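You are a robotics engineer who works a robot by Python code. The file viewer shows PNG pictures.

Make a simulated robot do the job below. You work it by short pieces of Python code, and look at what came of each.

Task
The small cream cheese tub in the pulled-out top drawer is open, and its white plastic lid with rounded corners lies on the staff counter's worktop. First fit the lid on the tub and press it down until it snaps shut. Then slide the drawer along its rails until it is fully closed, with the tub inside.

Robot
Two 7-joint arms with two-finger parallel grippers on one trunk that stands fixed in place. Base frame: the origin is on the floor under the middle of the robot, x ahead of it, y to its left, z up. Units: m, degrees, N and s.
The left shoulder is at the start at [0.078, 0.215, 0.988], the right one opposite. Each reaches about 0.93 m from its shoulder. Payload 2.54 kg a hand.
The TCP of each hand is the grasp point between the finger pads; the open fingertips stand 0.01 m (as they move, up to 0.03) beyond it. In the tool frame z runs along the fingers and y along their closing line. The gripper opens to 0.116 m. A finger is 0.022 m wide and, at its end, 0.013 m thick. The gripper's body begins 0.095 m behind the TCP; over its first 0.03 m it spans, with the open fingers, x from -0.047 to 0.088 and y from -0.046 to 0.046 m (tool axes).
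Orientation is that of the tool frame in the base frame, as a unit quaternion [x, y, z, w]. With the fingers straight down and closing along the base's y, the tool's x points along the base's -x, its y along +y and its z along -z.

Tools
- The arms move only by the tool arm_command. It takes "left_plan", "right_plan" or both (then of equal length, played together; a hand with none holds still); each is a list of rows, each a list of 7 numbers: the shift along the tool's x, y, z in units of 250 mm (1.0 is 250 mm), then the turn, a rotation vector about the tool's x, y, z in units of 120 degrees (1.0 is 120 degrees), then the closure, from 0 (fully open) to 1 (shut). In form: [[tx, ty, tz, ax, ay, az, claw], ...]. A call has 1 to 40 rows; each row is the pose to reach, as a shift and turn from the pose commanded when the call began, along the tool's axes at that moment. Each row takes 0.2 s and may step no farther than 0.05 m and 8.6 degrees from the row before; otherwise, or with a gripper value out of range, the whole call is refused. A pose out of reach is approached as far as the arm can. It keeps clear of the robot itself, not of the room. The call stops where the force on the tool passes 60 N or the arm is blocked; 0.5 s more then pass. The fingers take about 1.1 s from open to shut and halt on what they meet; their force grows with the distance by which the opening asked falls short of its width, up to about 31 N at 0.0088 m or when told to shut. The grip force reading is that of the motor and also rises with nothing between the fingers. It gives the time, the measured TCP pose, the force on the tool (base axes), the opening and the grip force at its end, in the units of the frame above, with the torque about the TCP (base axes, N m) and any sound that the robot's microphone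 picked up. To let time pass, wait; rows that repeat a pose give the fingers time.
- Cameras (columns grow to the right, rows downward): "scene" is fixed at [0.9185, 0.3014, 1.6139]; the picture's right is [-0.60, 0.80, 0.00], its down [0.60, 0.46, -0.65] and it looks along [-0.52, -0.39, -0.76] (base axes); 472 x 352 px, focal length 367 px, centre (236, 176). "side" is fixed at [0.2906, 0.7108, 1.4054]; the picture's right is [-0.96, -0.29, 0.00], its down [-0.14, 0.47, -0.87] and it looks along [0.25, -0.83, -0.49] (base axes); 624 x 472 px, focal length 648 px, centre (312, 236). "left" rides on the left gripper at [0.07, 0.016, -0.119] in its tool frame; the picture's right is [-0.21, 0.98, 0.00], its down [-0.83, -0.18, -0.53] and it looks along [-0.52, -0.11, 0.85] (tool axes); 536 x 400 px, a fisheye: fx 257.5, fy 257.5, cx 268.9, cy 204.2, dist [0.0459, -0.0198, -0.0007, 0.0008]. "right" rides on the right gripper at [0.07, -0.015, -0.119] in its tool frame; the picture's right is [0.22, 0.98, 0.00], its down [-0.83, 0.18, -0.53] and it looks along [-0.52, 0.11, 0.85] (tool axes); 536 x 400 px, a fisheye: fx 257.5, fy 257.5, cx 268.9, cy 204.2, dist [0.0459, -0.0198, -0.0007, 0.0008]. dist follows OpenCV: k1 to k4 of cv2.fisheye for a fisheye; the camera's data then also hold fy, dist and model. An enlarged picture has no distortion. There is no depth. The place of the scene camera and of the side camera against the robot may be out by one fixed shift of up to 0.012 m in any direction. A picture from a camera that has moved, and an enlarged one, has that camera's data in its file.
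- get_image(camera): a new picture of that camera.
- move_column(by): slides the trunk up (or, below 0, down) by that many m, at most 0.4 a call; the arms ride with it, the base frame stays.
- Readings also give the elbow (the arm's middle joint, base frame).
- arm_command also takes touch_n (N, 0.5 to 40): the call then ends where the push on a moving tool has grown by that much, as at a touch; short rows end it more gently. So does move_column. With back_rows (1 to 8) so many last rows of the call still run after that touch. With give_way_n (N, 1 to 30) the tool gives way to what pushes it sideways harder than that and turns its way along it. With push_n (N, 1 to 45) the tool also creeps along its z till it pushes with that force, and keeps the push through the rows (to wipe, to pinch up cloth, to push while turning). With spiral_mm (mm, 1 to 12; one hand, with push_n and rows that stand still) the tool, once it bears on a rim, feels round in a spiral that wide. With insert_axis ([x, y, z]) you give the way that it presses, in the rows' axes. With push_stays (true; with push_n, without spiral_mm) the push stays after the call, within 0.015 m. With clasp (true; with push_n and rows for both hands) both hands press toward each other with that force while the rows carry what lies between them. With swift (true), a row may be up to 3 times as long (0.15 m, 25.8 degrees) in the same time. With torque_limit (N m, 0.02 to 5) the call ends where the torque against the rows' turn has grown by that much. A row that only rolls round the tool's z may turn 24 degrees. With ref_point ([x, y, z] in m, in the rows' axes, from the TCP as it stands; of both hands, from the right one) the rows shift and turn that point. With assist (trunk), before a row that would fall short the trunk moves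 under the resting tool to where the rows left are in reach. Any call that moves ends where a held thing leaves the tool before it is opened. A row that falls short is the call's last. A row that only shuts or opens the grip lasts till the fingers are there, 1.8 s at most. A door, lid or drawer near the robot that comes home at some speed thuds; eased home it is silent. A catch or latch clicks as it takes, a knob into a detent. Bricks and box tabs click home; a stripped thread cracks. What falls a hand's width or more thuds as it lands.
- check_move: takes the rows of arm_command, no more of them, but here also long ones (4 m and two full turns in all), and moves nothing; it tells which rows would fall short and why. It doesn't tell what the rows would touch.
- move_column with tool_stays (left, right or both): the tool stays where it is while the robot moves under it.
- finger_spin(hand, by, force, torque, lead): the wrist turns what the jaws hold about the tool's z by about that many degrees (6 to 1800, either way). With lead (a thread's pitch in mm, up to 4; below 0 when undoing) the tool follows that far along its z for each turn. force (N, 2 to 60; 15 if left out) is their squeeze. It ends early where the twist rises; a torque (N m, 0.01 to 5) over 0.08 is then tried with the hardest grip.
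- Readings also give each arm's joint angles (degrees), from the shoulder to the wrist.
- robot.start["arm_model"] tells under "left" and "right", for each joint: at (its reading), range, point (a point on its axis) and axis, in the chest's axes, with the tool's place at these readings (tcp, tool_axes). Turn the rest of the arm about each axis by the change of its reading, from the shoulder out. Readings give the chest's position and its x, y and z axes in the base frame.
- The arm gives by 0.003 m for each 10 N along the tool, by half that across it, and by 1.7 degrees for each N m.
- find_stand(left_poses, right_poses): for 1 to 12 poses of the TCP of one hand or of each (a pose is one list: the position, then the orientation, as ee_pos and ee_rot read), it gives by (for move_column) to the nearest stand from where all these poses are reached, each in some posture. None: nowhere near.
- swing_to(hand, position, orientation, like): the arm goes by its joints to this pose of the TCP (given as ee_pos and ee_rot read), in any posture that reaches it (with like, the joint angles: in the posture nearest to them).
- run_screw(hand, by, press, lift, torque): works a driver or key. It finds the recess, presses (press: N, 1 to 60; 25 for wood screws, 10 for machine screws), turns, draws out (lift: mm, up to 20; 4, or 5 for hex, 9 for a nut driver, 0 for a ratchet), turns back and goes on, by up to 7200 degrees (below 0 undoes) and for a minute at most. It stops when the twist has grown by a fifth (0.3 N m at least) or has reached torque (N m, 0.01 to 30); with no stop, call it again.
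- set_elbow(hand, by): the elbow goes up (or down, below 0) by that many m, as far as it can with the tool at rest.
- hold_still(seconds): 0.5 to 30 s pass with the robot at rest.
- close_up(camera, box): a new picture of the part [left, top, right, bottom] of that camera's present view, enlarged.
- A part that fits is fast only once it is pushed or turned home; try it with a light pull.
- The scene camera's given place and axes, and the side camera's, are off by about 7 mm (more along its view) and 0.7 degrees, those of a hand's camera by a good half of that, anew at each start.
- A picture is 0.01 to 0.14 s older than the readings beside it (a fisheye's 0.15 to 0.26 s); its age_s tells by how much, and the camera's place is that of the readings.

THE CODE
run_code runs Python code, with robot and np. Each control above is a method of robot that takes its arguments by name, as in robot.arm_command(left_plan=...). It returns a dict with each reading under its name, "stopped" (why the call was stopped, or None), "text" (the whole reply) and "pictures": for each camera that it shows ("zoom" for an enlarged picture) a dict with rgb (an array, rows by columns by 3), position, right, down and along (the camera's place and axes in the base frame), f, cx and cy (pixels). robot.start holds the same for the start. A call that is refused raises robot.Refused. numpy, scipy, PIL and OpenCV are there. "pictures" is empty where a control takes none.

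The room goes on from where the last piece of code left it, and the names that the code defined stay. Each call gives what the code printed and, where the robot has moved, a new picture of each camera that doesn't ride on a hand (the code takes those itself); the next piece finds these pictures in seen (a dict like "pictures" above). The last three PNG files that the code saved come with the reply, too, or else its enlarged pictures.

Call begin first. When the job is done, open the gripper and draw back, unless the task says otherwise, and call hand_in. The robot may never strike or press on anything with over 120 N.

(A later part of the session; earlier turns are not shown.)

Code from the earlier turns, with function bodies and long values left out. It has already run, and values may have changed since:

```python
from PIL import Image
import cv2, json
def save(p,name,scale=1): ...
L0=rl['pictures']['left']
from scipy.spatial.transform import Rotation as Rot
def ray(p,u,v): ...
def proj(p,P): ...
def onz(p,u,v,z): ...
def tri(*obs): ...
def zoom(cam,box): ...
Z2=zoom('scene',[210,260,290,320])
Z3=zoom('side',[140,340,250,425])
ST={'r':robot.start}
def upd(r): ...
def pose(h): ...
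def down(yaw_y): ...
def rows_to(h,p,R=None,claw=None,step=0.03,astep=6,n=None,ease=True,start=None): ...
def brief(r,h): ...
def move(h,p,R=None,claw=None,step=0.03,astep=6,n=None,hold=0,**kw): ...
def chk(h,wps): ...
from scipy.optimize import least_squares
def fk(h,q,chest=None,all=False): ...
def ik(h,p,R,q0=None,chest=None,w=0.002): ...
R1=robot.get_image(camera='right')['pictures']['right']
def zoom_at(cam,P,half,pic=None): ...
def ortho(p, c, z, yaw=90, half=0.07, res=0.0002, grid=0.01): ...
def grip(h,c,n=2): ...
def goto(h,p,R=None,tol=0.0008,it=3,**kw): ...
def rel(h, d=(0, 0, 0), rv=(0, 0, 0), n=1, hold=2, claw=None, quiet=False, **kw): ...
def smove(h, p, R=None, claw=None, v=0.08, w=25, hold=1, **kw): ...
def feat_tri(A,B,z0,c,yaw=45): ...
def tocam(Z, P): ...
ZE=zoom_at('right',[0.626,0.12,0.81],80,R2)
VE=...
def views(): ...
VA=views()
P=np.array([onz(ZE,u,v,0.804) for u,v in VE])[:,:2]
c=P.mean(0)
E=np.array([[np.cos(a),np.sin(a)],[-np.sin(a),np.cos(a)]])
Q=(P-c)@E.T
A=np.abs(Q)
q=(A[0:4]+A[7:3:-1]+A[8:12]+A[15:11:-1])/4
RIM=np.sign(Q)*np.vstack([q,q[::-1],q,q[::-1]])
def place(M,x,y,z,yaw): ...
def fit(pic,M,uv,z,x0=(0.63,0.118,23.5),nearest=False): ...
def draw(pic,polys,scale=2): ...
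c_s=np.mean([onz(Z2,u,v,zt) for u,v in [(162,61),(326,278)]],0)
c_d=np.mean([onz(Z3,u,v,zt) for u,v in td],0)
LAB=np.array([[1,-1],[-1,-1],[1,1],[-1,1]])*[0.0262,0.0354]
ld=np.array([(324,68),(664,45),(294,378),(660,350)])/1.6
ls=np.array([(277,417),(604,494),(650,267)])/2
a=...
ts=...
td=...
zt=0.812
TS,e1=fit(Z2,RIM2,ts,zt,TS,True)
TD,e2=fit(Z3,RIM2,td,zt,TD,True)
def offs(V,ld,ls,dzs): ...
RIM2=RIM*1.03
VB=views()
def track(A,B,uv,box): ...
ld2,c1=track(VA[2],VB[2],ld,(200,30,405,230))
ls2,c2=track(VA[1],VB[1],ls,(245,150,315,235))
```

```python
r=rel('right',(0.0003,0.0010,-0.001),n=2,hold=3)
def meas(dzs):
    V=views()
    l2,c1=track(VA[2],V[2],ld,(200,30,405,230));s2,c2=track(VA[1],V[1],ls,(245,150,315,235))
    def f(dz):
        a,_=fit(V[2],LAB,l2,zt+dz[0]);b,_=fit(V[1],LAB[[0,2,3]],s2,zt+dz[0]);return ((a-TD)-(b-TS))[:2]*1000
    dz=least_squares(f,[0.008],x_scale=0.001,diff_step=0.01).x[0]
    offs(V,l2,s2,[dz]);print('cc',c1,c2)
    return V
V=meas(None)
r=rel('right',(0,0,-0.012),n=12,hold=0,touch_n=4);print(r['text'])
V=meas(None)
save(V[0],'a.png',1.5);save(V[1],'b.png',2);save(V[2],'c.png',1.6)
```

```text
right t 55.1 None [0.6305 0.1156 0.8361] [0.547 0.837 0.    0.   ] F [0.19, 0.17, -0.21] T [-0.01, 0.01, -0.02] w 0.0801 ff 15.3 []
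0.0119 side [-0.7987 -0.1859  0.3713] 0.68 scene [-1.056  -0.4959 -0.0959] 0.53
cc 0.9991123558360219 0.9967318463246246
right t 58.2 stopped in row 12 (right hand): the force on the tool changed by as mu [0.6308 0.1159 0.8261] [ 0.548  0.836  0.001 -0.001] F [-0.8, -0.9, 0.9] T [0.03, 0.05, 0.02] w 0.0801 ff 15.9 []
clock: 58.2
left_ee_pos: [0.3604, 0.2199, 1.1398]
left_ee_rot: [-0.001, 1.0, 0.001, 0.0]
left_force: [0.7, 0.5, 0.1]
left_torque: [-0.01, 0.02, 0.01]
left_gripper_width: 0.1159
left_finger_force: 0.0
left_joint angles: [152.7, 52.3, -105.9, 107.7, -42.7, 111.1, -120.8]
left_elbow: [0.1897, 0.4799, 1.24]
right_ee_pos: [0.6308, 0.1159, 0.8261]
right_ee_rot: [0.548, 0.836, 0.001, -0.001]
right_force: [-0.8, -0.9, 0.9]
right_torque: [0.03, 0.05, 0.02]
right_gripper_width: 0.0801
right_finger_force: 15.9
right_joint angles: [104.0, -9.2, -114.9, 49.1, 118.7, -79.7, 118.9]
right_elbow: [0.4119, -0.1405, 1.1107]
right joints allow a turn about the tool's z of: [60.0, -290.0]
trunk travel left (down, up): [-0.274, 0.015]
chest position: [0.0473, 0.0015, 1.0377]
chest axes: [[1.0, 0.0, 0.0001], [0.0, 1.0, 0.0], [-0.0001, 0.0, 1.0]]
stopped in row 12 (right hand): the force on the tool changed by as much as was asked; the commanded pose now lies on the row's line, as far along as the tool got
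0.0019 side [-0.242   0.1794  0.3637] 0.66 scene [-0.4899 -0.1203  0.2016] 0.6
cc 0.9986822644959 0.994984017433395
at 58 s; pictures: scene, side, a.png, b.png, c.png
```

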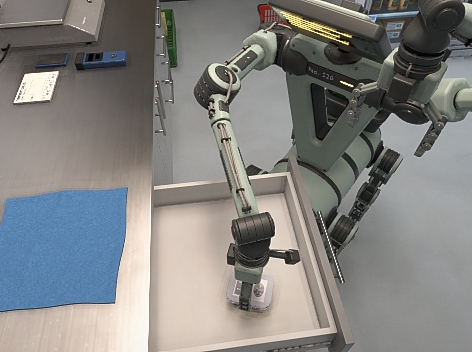

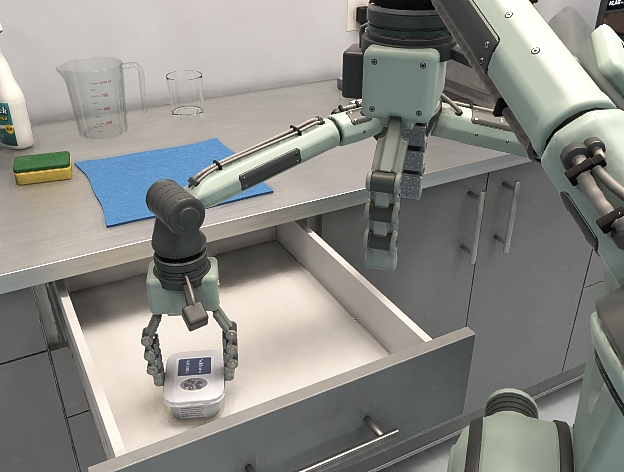

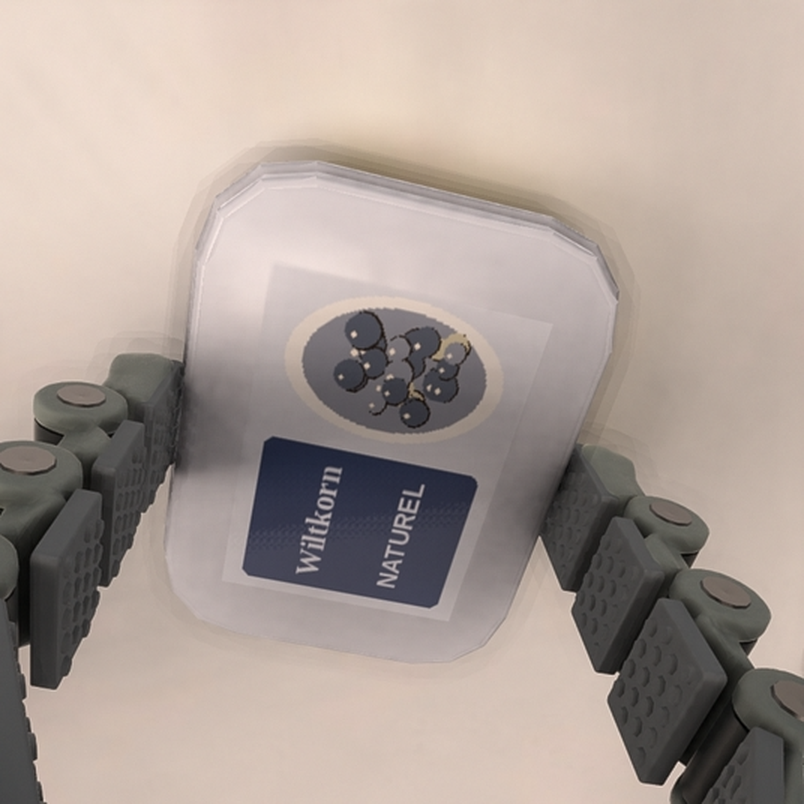

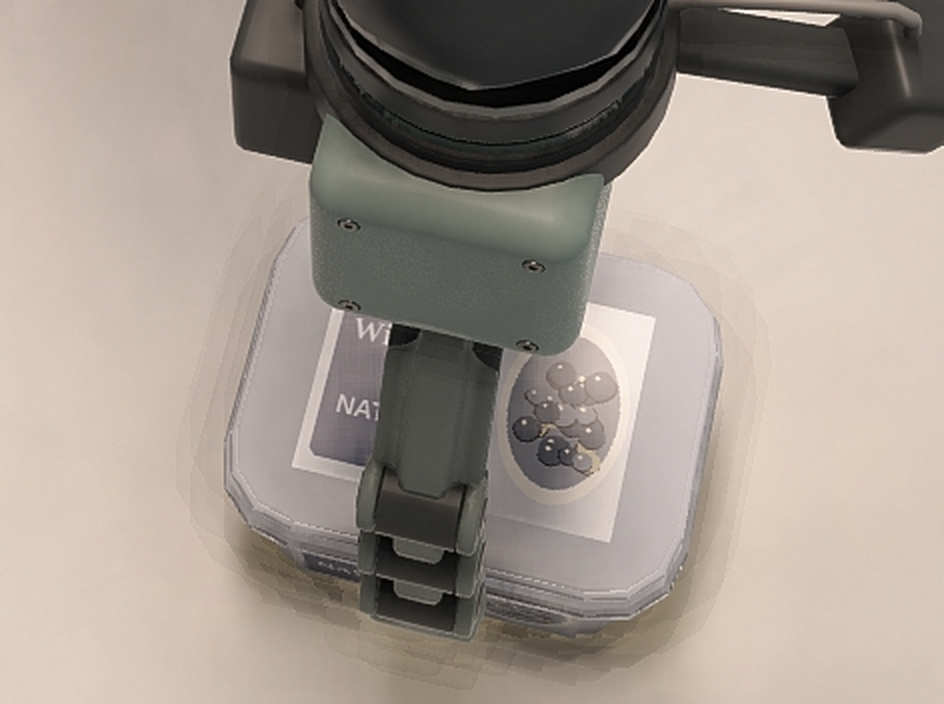

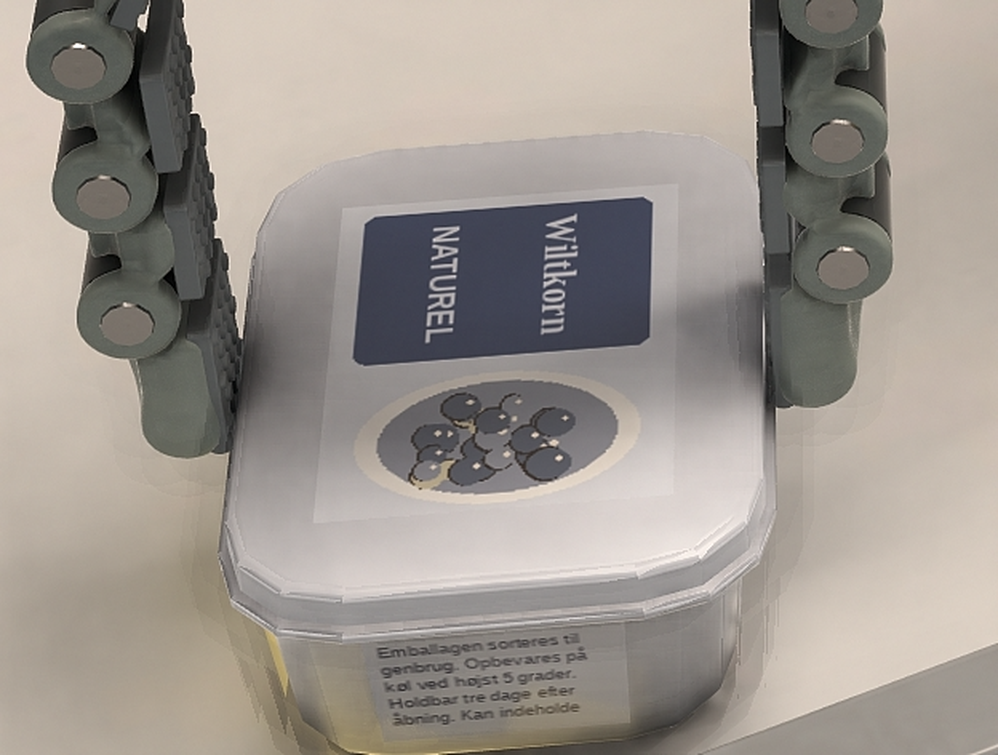

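```python
VC=V
r=rel('right',claw=0.17,hold=3)
r=rel('right',(0,0,0.032),n=6,hold=1)
r=grip('right',1.0,n=2)
V=meas(None);VD=V
save(V[0],'a.png',1.5);save(V[1],'b.png',2);save(V[2],'c.png',1.6)
```

```text
right t 59.5 None [0.6307 0.1159 0.8262] [ 0.548  0.837 -0.001  0.003] F [-0.18, 0.07, 0.06] T [0.04, 0.01, 0.01] w 0.0964 ff 0.1 [('heard', 'snap')]
right t 61.1 None [0.6305 0.1164 0.8569] [ 0.548  0.837 -0.001  0.003] F [-0.8, 0.3, -0.3] T [0.01, 0.02, 0.03] w 0.0964 ff 0.1 []
right t 62.8 stop None pos [0.6306 0.1164 0.857 ] rot [ 0.548  0.837 -0.001  0.003] F [-0.1, 0.8, 0.2] T [-0.01, -0.02, 0.04] w 0.0001 ff 25.7 J [106.2, -9.4, -113.1, 47.9, 118.9, -82.9, 118.5] elbow [0.4081, -0.1404, 1.1238]
-0.0009 side [ 1.2773 -2.5867  0.4629] 0.32 scene [ 4.929   1.7863 11.9891] 10.26
cc 0.8881636717319356 0.8797203098963744
at 63 s; pictures: scene, side, a.png, b.png, c.png
```

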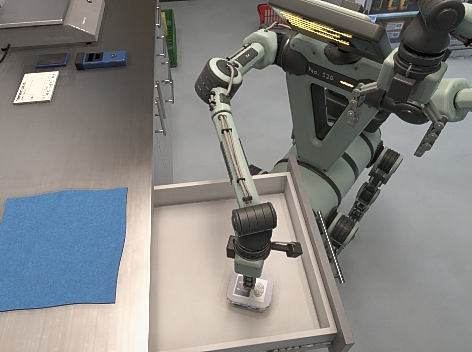

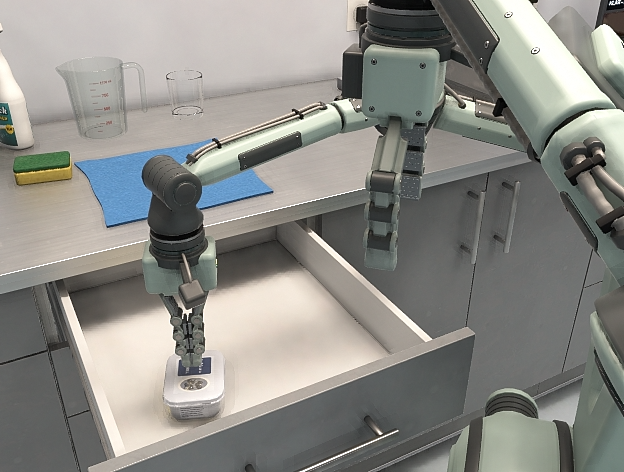

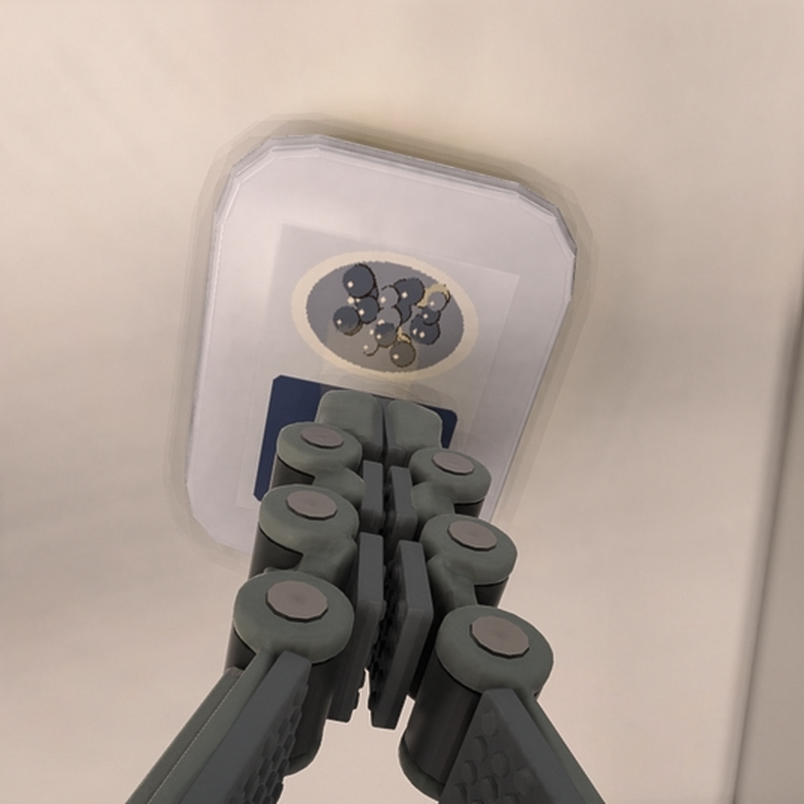

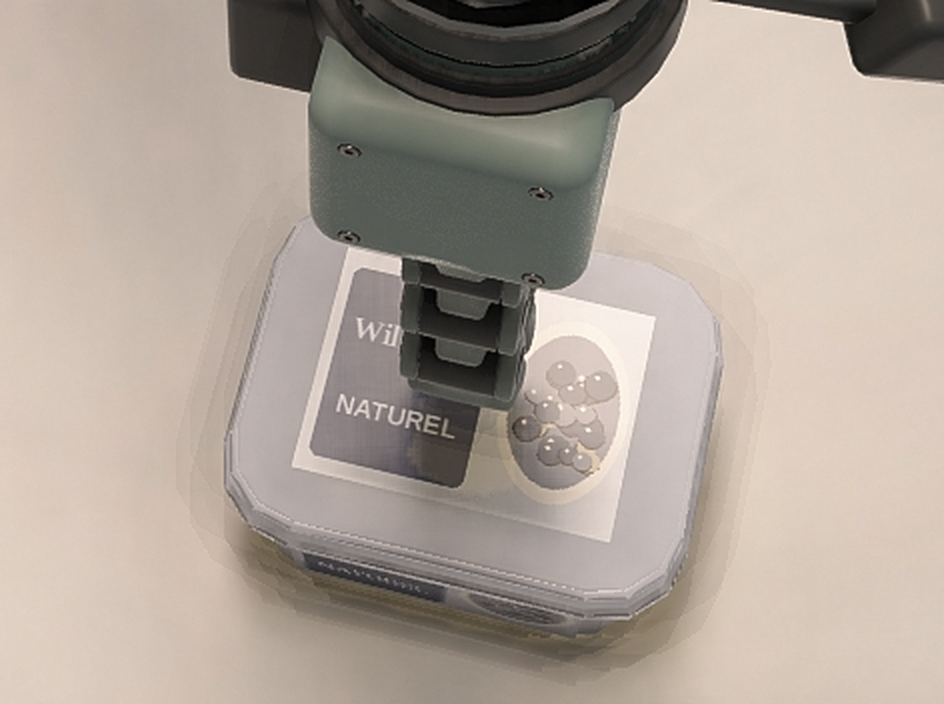

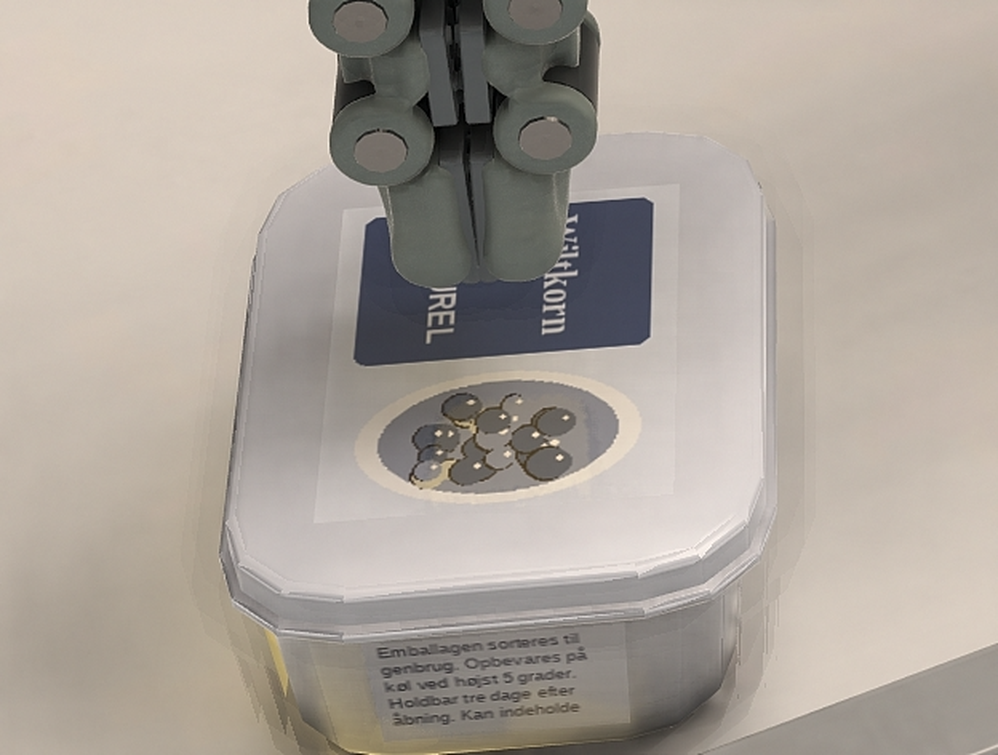

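```python
r=rel('right',(0,0,-0.028),n=14,hold=0,touch_n=3)
for i in range(8):
    r=rel('right',(0,0,-0.0015),hold=3)
    if r['right_mean force'][2]>20: break
V=views();VP=V
save(V[1],'b.png',2);save(V[2],'c.png',1.6)
r=rel('right',(0,0,0.022),n=6,hold=1)
```

```text
right t 66.0 stopped in row 13 (right hand): the force on the tool changed by as mu [0.6303 0.1167 0.8362] [ 0.548  0.837 -0.001  0.003] F [0.1, -0.1, 1.2] T [-0.02, 0.01, -0.01] w 0.0001 ff 24.8 []
right t 66.8 None [0.6302 0.1167 0.836 ] [0.547 0.837 0.    0.003] F [-0.16, 0.07, 4.03] T [0.0, 0.01, -0.03] w 0.0001 ff 24.8 []
right t 67.7 None [0.6302 0.1167 0.836 ] [ 0.548  0.836 -0.001  0.003] F [-0.53, -0.22, 6.02] T [-0.01, 0.03, 0.05] w 0.0001 ff 24.6 []
right t 68.6 None [0.6302 0.1167 0.8359] [ 0.548  0.836 -0.001  0.003] F [-0.52, -0.11, 7.61] T [0.03, 0.01, 0.0] w 0.0001 ff 24.7 []
right t 69.5 None [0.6302 0.1167 0.8359] [0.548 0.836 0.    0.004] F [-0.83, -0.61, 9.04] T [-0.05, 0.03, 0.02] w 0.0001 ff 25.1 []
right t 70.4 None [0.6302 0.1167 0.8358] [0.548 0.836 0.    0.004] F [-0.96, -0.63, 11.04] T [0.0, 0.04, 0.01] w 0.0001 ff 25.2 []
right t 71.3 None [0.6301 0.1166 0.8357] [0.547 0.837 0.003 0.005] F [1.01, 0.43, 14.28] T [0.04, 0.0, 0.01] w 0.0001 ff 25.4 []
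right t 72.2 None [0.6302 0.1166 0.8357] [0.547 0.837 0.002 0.004] F [-1.45, -0.6, 17.89] T [0.0, 0.09, 0.07] w 0.0001 ff 25.0 []
right t 73.1 None [0.6309 0.1151 0.8353] [0.547 0.837 0.004 0.005] F [0.36, 0.28, 20.0] T [0.04, 0.04, 0.0] w 0.0001 ff 25.1 []
right t 74.6 None [0.6306 0.1159 0.8484] [ 0.547  0.837 -0.002  0.002] F [0.1, -0.1, -0.2] T [0.03, 0.0, 0.01] w 0.0001 ff 26.0 []
at 75 s; pictures: scene, side, b.png, c.png
```

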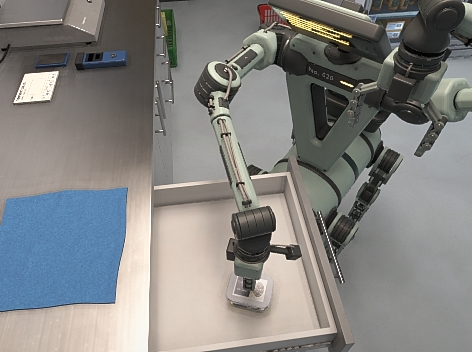

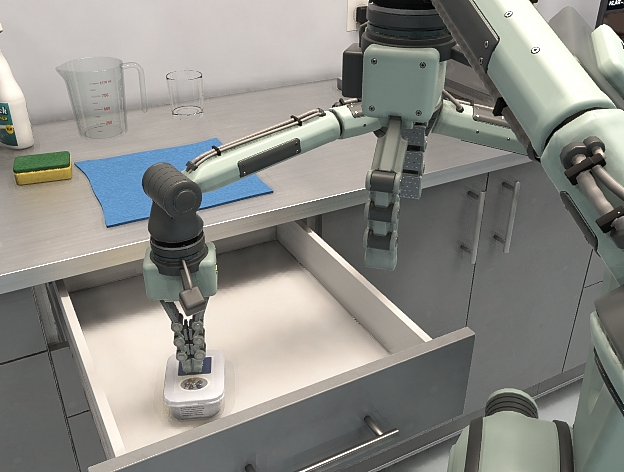

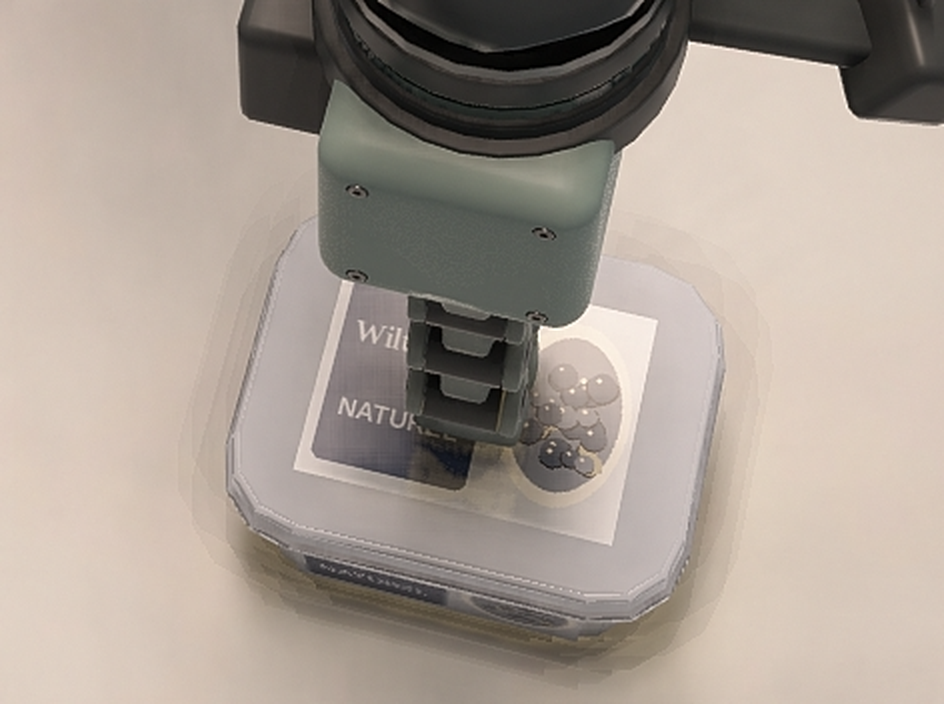

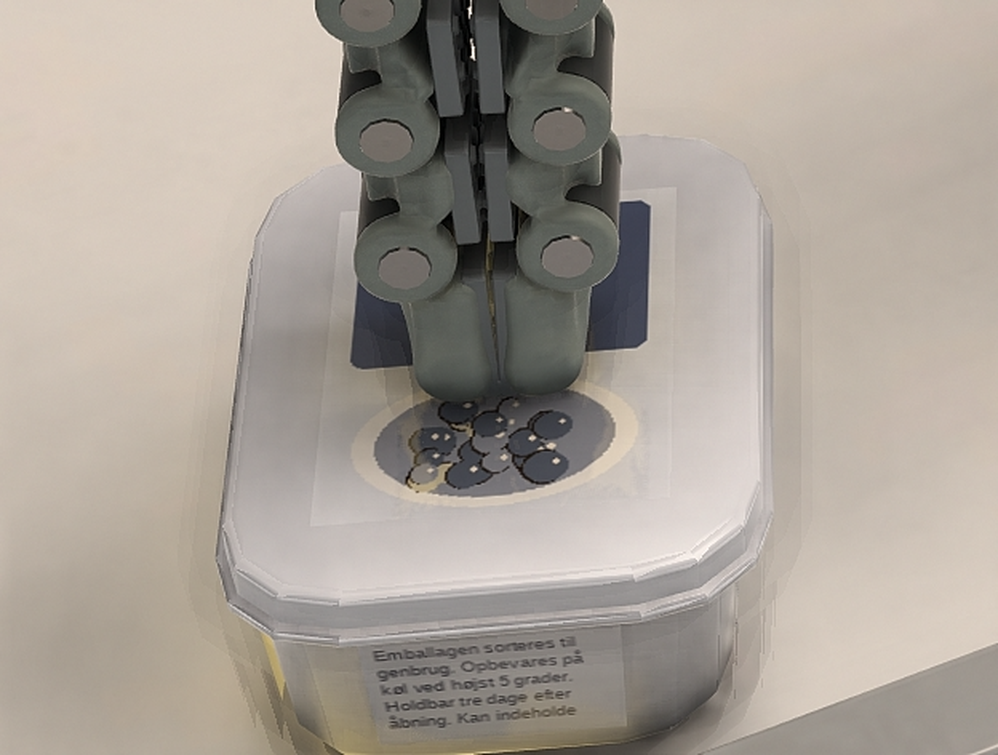

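```python
r=rel('right',(0,0,0.005),n=2,hold=0)
r=rel('right',claw=0.17,hold=3)
r=smove('right',[0.6312,0.1162,0.8270],down(23.5),v=0.02,hold=2,touch_n=4)
V=views();save(V[0],'a.png',1.5);save(V[1],'b.png',2);save(V[2],'c.png',1.6)
```

```text
right t 75.3 None [0.6307 0.116  0.852 ] [ 0.547  0.837 -0.002  0.002] F [0.1, -0.2, 0.3] T [0.02, -0.02, 0.01] w 0.0001 ff 26.2 []
right t 77.3 None [0.6306 0.1161 0.8523] [ 0.547  0.837 -0.002  0.002] F [-0.06, 0.18, -0.12] T [0.0, 0.02, -0.02] w 0.0967 ff 0.1 []
right t 79.9 stop None pos [0.6313 0.115  0.8272] rot [ 0.551  0.834 -0.001 -0.003] F [0.0, -0.7, -0.4] T [0.01, 0.01, -0.04] w 0.0967 ff 0.1 J [102.7, -8.8, -112.0, 48.5, 115.9, -81.3, 119.7] elbow [0.4154, -0.1415, 1.1059]
at 80 s; pictures: scene, side, a.png, b.png, c.png
```

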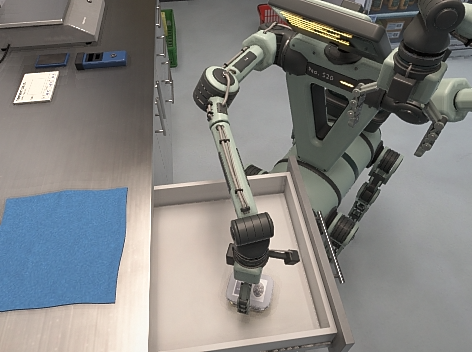

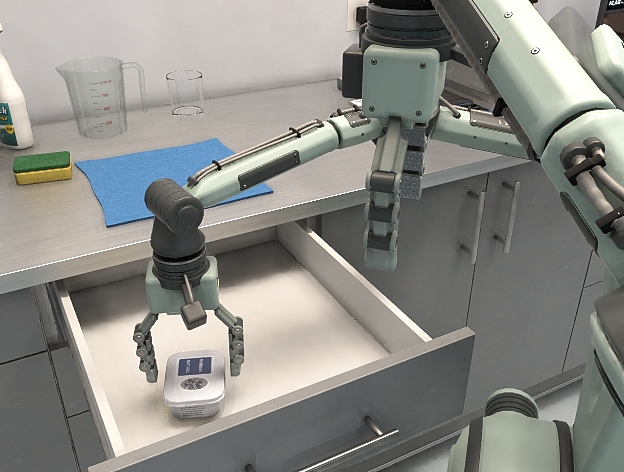

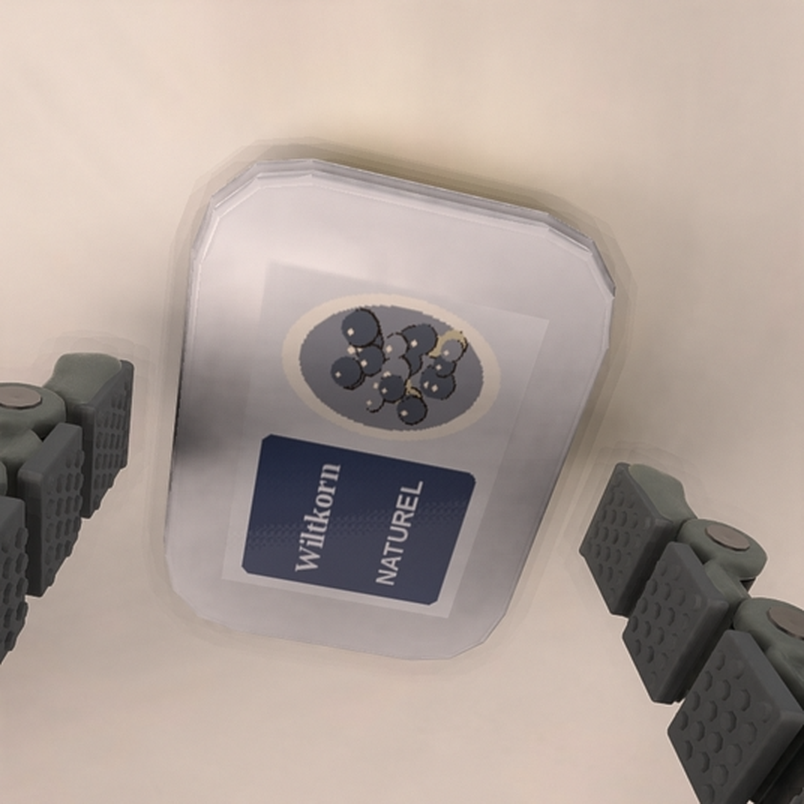

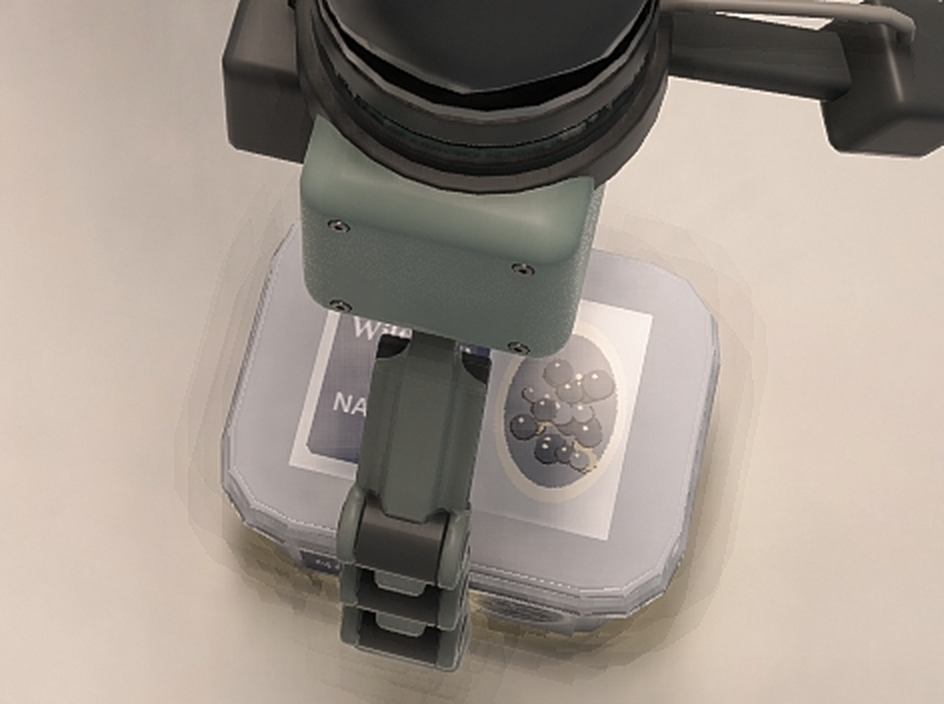

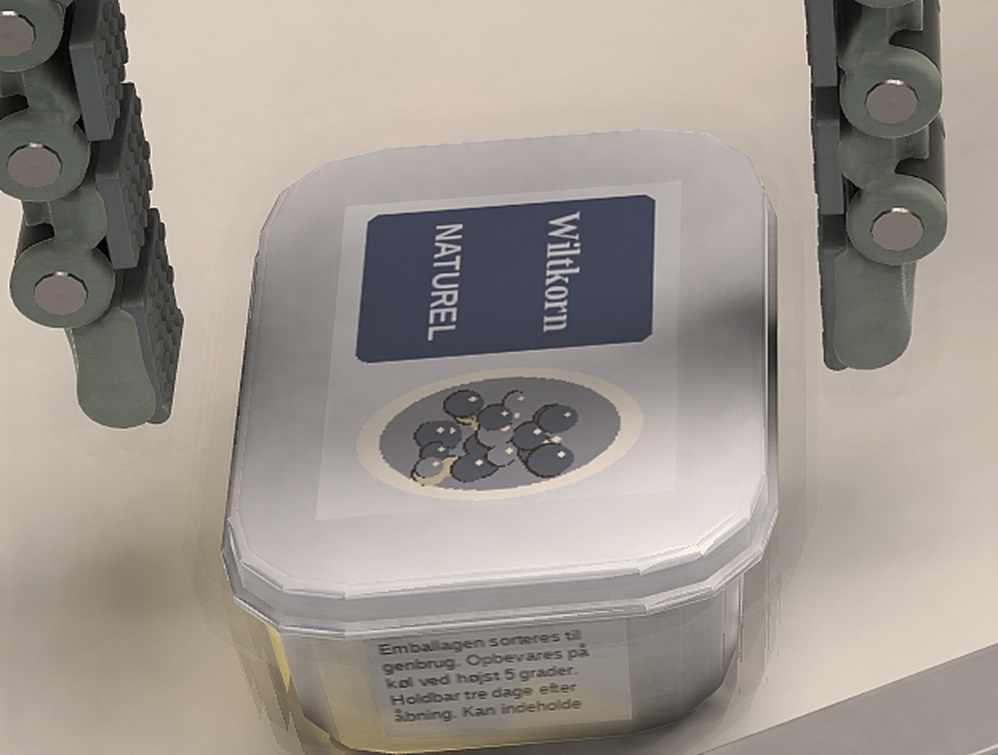

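```python
r=rel('right',claw=0.28,hold=2)
r=rel('right',claw=0.345,hold=4)
V0=views()
r=rel('right',(0,0,0.006),n=6,hold=6)
V1=views()
save(np.hstack([V0[2]['rgb'],V1[2]['rgb']]),'c.png',1.2)
print('tub label shift px',track(V0[2],V1[2],np.array([[310.,425]]),(235,405,385,450)))
print('lid label shift px',track(V0[2],V1[2],np.array([[310.,200]]),(220,125,405,310)))
```

```text
right t 81.3 None [0.6313 0.1149 0.8273] [ 0.551  0.834 -0.001 -0.003] F [-0.17, -0.01, 0.22] T [-0.02, 0.02, -0.04] w 0.0837 ff 0.0 []
right t 82.9 None [0.6313 0.115  0.8274] [ 0.551  0.834 -0.001 -0.003] F [-0.07, 0.16, 0.41] T [-0.04, 0.0, 0.01] w 0.0798 ff 11.8 []
right t 85.4 None [0.6308 0.1161 0.8324] [ 0.551  0.834 -0.001 -0.003] F [-0.05, -0.07, -1.94] T [0.02, -0.01, 0.01] w 0.0798 ff 11.4 []
tub label shift px (array([[304.8414, 410.3414]]), 0.9651243621012163)
lid label shift px (array([[305.0599, 184.9203]]), 0.9994105917182639)
at 85 s; pictures: scene, side, c.png
```

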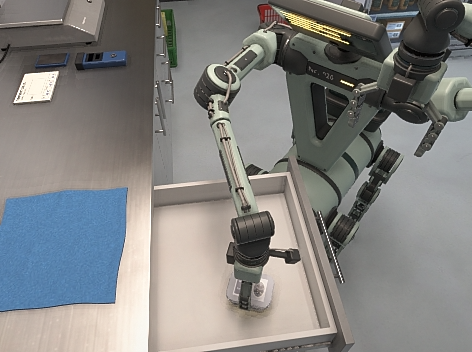

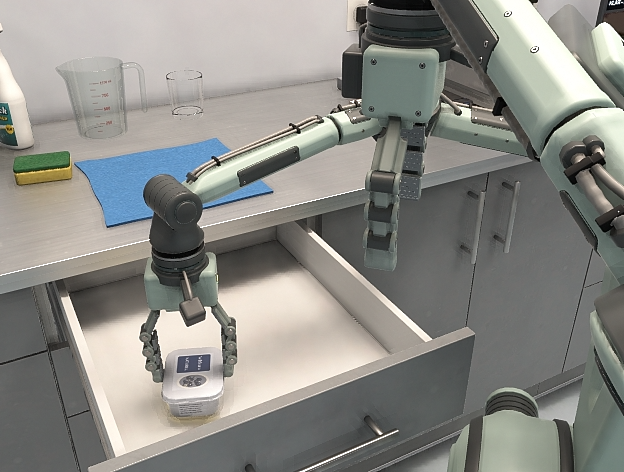

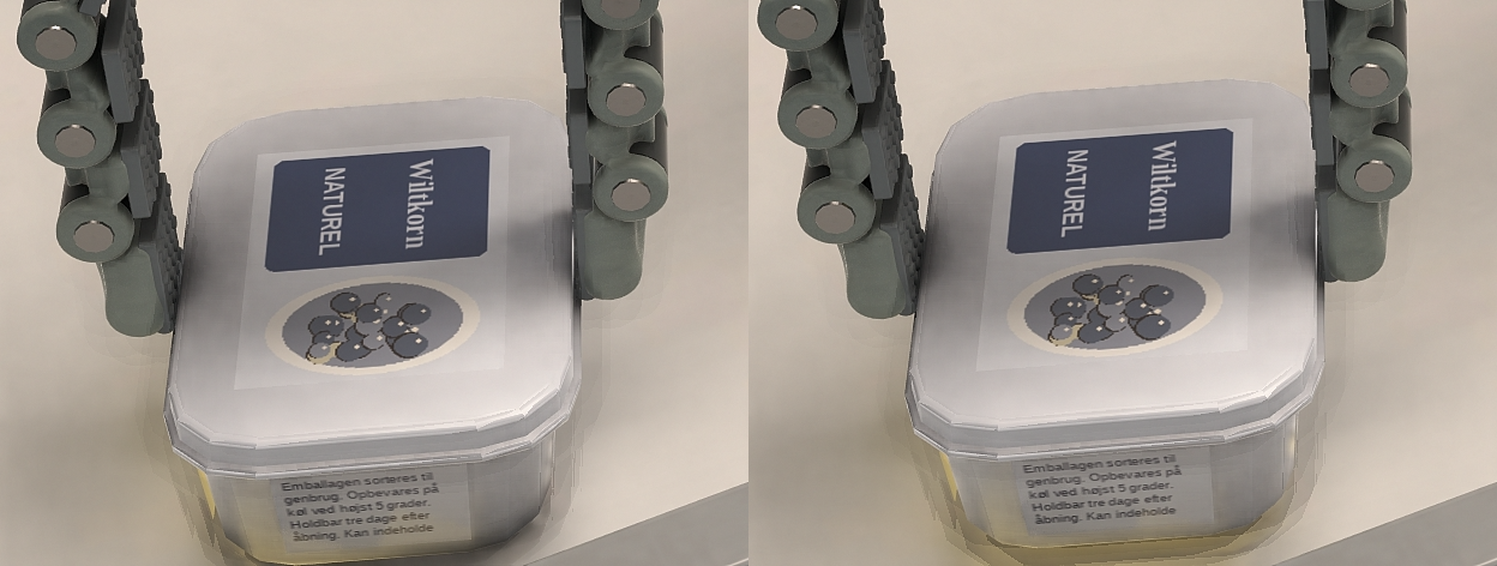

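```python
r=rel('right',(0,0,-0.007),n=7,hold=4)
if r['right_mean force'][2]<-0.5: r=rel('right',(0,0,-0.001),n=1,hold=4)
r=rel('right',claw=0.15,hold=3)
r=rel('right',(0,0,0.06),n=8,hold=1)
V2=views()
print('tub label',track(V0[2],V2[2],np.array([[310.,425]]),(235,405,385,450)))
print('lid label',track(V0[2],V2[2],np.array([[310.,200]]),(220,125,405,310)))
save(V2[2],'c.png',1.6)
r=smove('right',[0.61,-0.02,0.99],down(35),v=0.1)
r=smove('right',[0.45,-0.30,1.08],down(60),v=0.12)
L1=robot.get_image(camera='left')['pictures']['left'];save(L1,'l.png',2)
```

```text
right t 87.7 None [0.6321 0.1145 0.8274] [ 0.551  0.834 -0.001 -0.003] F [0.28, -0.57, 2.12] T [-0.02, 0.0, 0.0] w 0.0798 ff 11.9 []
right t 90.0 None [0.6319 0.1145 0.8275] [ 0.551  0.834 -0.001 -0.003] F [0.04, 0.23, -0.29] T [-0.05, 0.01, 0.02] w 0.0985 ff 0.0 []
right t 91.9 None [0.6315 0.1153 0.886 ] [ 0.55   0.835  0.    -0.002] F [0.0, -0.2, 0.5] T [0.0, -0.02, 0.04] w 0.0985 ff 0.0 []
tub label (array([[306.5781, 423.7494]]), 0.9890945641875618)
lid label (array([[306.7559, 198.9206]]), 0.9901044360292892)
right t 94.9 stop None pos [ 0.6093 -0.0172  0.989 ] rot [ 0.464  0.886  0.001 -0.001] F [-0.7, 0.6, 0.5] T [0.01, 0.0, -0.05] w 0.0985 ff 0.1 J [118.6, 12.7, -106.3, 67.4, 119.2, -92.5, 106.6] elbow [0.3867, -0.2722, 1.1977]
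right t 100.0 stop None pos [ 0.4518 -0.3038  1.0819] rot [ 0.257  0.966 -0.003  0.   ] F [-0.4, 0.1, -0.6] T [0.01, 0.01, 0.02] w 0.0985 ff 0.2 J [137.2, 59.1, -104.1, 100.3, 118.8, -112.0, 73.6] elbow [0.2159, -0.5076, 1.1789]
at 100 s; pictures: scene, side, c.png, l.png
```

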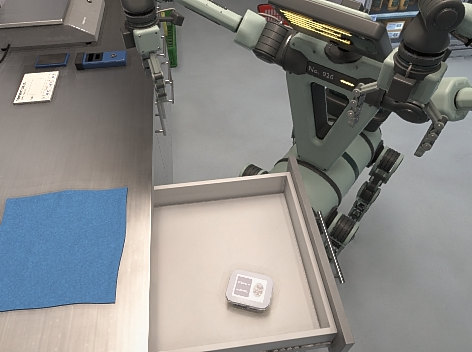

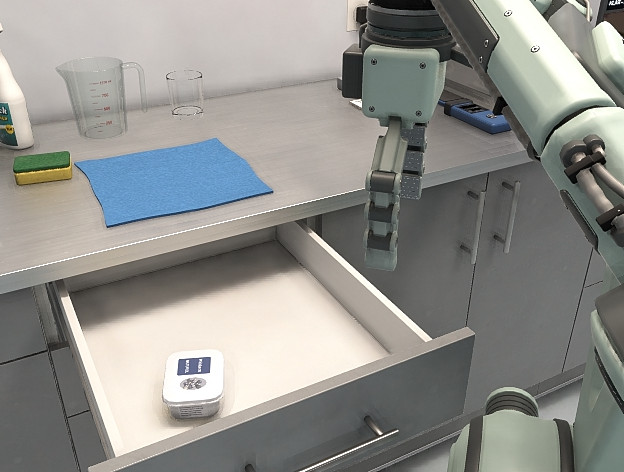

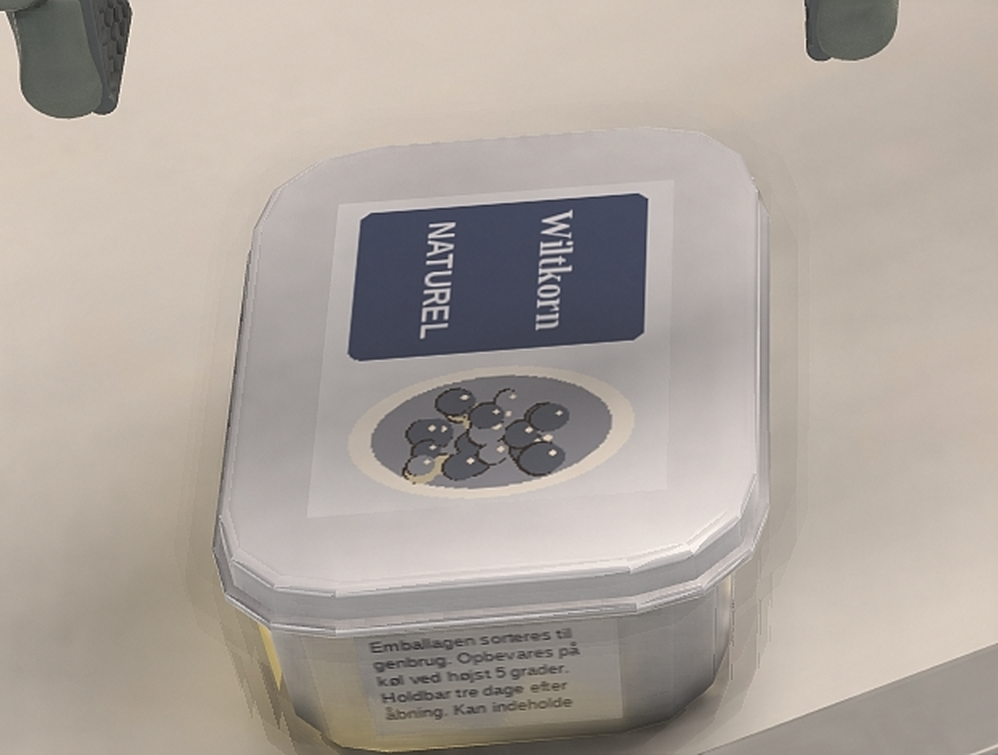

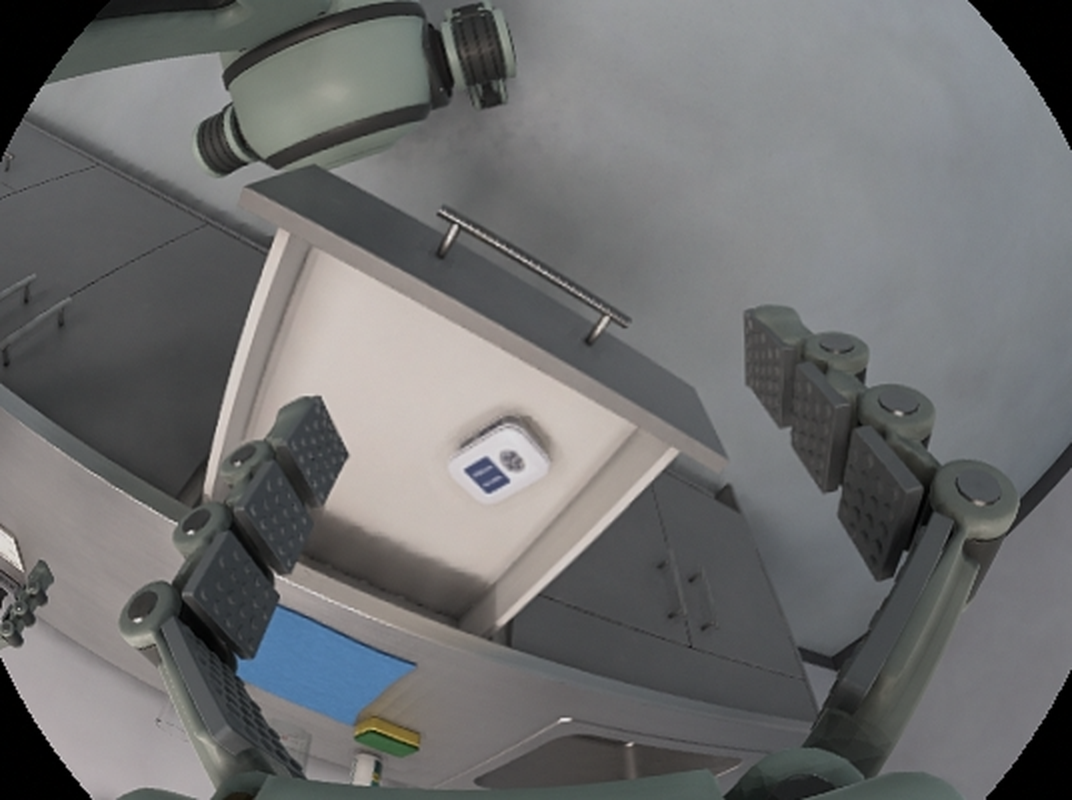

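```python
S1=seen['scene'];D1=seen['side']
h1=tri((L1,441/2,210/2),(L0,463/2,99/2),(S1,319,212),(D1,397,431));h2=tri((L1,629/2,323/2),(L0,658/2,221/2),(S1,342,282))
print(h1,h2)
print('L only',tri((L1,441/2,210/2),(L0,463/2,99/2)),tri((L1,629/2,323/2),(L0,658/2,221/2)))
f1=tri((L1,245/2,187/2),(L0,264/2,63/2),(D1,475,333),(S1,296,154));f2=tri((L1,727/2,457/2),(S1,354,343))
print('front top outer',f1,f2)
print('front bottom',tri((L1,315/2,164/2),(D1,464,414)))
d=f2[0]-f1[0];print('front dir',np.degrees(np.arctan2(d[1],d[0])),np.linalg.norm(d))
d=h2[0]-h1[0];print('handle dir',np.degrees(np.arctan2(d[1],d[0])),np.linalg.norm(d))
e=[onz(R1,u/2,v/2,0.9015) for u,v in [(260,133),(620,193),(960,315)]];print('counter edge',e,[np.degrees(np.arctan2((b-a)[1],(b-a)[0])) for a,b in zip(e,e[1:])])
U=np.array([1,-1,0])/np.sqrt(2);W=np.array([1,1,0])/np.sqrt(2)
for nm,P in [('h1',h1[0]),('h2',h2[0]),('f1',f1[0]),('f2',f2[0]),('edge',e[1])]: print(nm,'u',P@U,'w',P@W,'z',P[2])
```

```text
(array([0.3498, 0.1394, 0.8215]), [0.0029, 0.0023, 0.0041, 0.007]) (array([0.4856, 0.2767, 0.8229]), [0.0012, 0.0009, 0.0011])
L only (array([0.3492, 0.1353, 0.8095]), [0.0003, 0.0003]) (array([0.4886, 0.2784, 0.8143]), [0.0001, 0.0001])
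front top outer (array([0.2773, 0.0158, 0.8972]), [0.0026, 0.0028, 0.0086, 0.007]) (array([0.6147, 0.3506, 0.8812]), [0.0004, 0.0004])
front bottom (array([0.2769, 0.0047, 0.7371]), [0.0027, 0.0027])
front dir 44.78576296613361 0.4755689723726807
handle dir 45.32292690906641 0.19309272874709058
counter edge [array([ 0.3987, -0.4069,  0.9015]), array([ 0.5522, -0.2554,  0.9015]), array([ 0.7519, -0.0558,  0.9015])] [np.float64(44.617196571149286), np.float64(44.98757852694069)]
h1 u 0.1488182959745069 w 0.3459126936421934 z 0.8214781116487722
h2 u 0.14773003593689635 w 0.538996779182289 z 0.8229455911999214
f1 u 0.18494360894638587 w 0.20726971096028732 z 0.8972064164143871
f2 u 0.18672081863660145 w 0.6825663399739557 z 0.8812125595447085
edge u 0.5710742356666899 w 0.209848113769068 z 0.9015
at 100 s; pictures: none, as the robot has not moved
```

```python
Zv=np.array([0,0,1.])
def uw(u,w,z): return u*U+w*W+z*Zv
def ori(pitch,roll):
    z=U*np.cos(np.radians(pitch))-Zv*np.sin(np.radians(pitch))
    x=U*np.sin(np.radians(pitch))+Zv*np.cos(np.radians(pitch))   # roll 0: camera on top
    R=Rot.from_matrix(np.c_[x,np.cross(z,x),z]);return R*Rot.from_euler('z',roll,degrees=True)
for pitch in (30,45,60):
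  for roll in (0,90,180,-90):
    q=np.array(ST['r']['left_joint angles']);out=[]
    for u in (0.07,0.15,0.35,0.56):
        q,e,el=ik('left',uw(u,0.4425,0.817),ori(pitch,roll),q,w=0.02);out.append((q.round().astype(int).tolist(),e,el.round(2).tolist()))
    print(pitch,roll,out[0],out[-1],max(o[1] for o in out))
```

```text
30 0 ([59, 117, -94, 142, -21, 13, -95], 0.0, [-0.04, 0.54, 1.11]) ([90, 25, -108, 89, 40, -21, -122], 0.0, [0.4, 0.34, 1.04]) 0.0
30 90 ([90, 121, -116, 142, -62, 24, -147], 0.0, [-0.09, 0.52, 1.03]) ([67, 25, -74, 89, -133, 37, -65], 0.0, [0.38, 0.34, 0.92]) 0.0
30 180 ([30, 118, -74, 142, -142, -15, -152], 0.0, [0.01, 0.53, 1.17]) ([84, 26, -99, 89, -136, 25, -133], 0.0, [0.4, 0.35, 1.0]) 0.0
30 -90 ([118, 67, -147, 144, -164, 44, -172], 0.1422, [0.22, 0.53, 1.1]) ([103, 19, -126, 89, -164, 14, -172], 0.0001, [0.41, 0.31, 1.1]) 0.1422
45 0 ([53, 114, -76, 144, -74, 24, -31], 0.0039, [-0.02, 0.54, 1.12]) ([82, 21, -88, 82, -113, 46, 22], 0.0, [0.41, 0.32, 1.0]) 0.0039
45 90 ([61, 114, -82, 144, -77, 27, -119], 0.0039, [-0.03, 0.54, 1.1]) ([82, 21, -88, 82, -113, 45, -67], 0.0, [0.41, 0.32, 1.0]) 0.0039
45 180 ([5, 129, -45, 144, -137, -10, -141], 0.0038, [0.07, 0.49, 1.25]) ([-66, 147, 53, 102, -107, 14, -139], 0.1067, [0.36, 0.39, 1.15]) 0.1067
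45 -90 ([115, 60, -147, 144, -164, 52, -172], 0.1433, [0.26, 0.51, 1.1]) ([118, 3, -147, 84, -139, 2, -172], 0.0028, [0.39, 0.22, 1.19]) 0.1433
60 0 ([45, 106, -55, 144, -86, 46, -6], 0.0042, [0.03, 0.56, 1.11]) ([88, 13, -90, 70, -99, 60, 14], 0.0, [0.42, 0.27, 1.03]) 0.0042
60 90 ([46, 106, -56, 144, -86, 46, -96], 0.0043, [0.03, 0.56, 1.11]) ([88, 13, -90, 70, -99, 60, -76], 0.0, [0.42, 0.27, 1.03]) 0.0043
60 180 ([-1, 124, -21, 144, -90, 23, -172], 0.0212, [0.1, 0.51, 1.23]) ([-66, 147, 56, 101, -87, 23, -157], 0.1156, [0.36, 0.39, 1.15]) 0.1156
60 -90 ([130, 29, -147, 144, -124, 59, -172], 0.1173, [0.33, 0.37, 1.23]) ([119, 2, -147, 87, -138, 5, -172], 0.0168, [0.39, 0.22, 1.2]) 0.1173
at 100 s; pictures: none, as the robot has not moved
```

```python
def chk2(h,wps):
    # dense check through waypoints
    rows=[rows_to(h,p,R,n=1)[0] for p,R in wps]
    r=robot.check_move(**{h+'_plan':rows}); print(r['text'])
chk2('left',[(uw(0.14,0.43,1.08),down(157.5)),(uw(0.14,0.44,1.02),ori(90,0)),(uw(0.135,0.4425,0.96),ori(70,0)),(uw(0.135,0.4425,0.877),ori(62,0)),(uw(0.25,0.4425,0.877),ori(62,0)),(uw(0.40,0.4425,0.877),ori(62,0)),(uw(0.33,0.4425,0.877),ori(45,0)),(uw(0.31,0.4425,0.83),ori(28,0)),(uw(0.54,0.4425,0.83),ori(28,0))])
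q=np.array(ST['r']['left_joint angles'])
for p,R in [(uw(0.14,0.43,1.08),down(157.5)),(uw(0.14,0.44,1.02),ori(90,0)),(uw(0.135,0.4425,0.96),ori(70,0)),(uw(0.135,0.4425,0.877),ori(62,0)),(uw(0.40,0.4425,0.877),ori(62,0)),(uw(0.31,0.4425,0.83),ori(28,0)),(uw(0.54,0.4425,0.83),ori(28,0))]:
    q,e,el=ik('left',p,R,q,w=0.02);print(q,e,el)
```

```text
every row is in reach
[138.   52.5 -99.6 110.6 -52.2 106.3 -51.3] 0.0 [0.234 0.48  1.208]
[131.1  56.5 -99.8 116.8 -58.6 101.7  16.7] 0.0 [0.238 0.495 1.176]
[108.   75.5 -80.  132.8 -72.8  87.3  15.3] 0.0 [0.179 0.548 1.077]
[ 70.6  85.4 -59.8 140.9 -87.8  70.5  11.2] 0.0 [0.124 0.562 1.035]
[ 94.6  37.7 -88.6 104.4 -96.3  67.3  23.8] 0.0 [0.366 0.412 1.064]
[  17.4   48.6  -25.1  130.7 -128.    51.     5.4] 0.0 [0.167 0.471 0.819]
[  61.5   27.5  -67.8   94.1 -135.2   39.8   23. ] 0.0 [0.362 0.359 0.895]
at 100 s; pictures: scene, side
```

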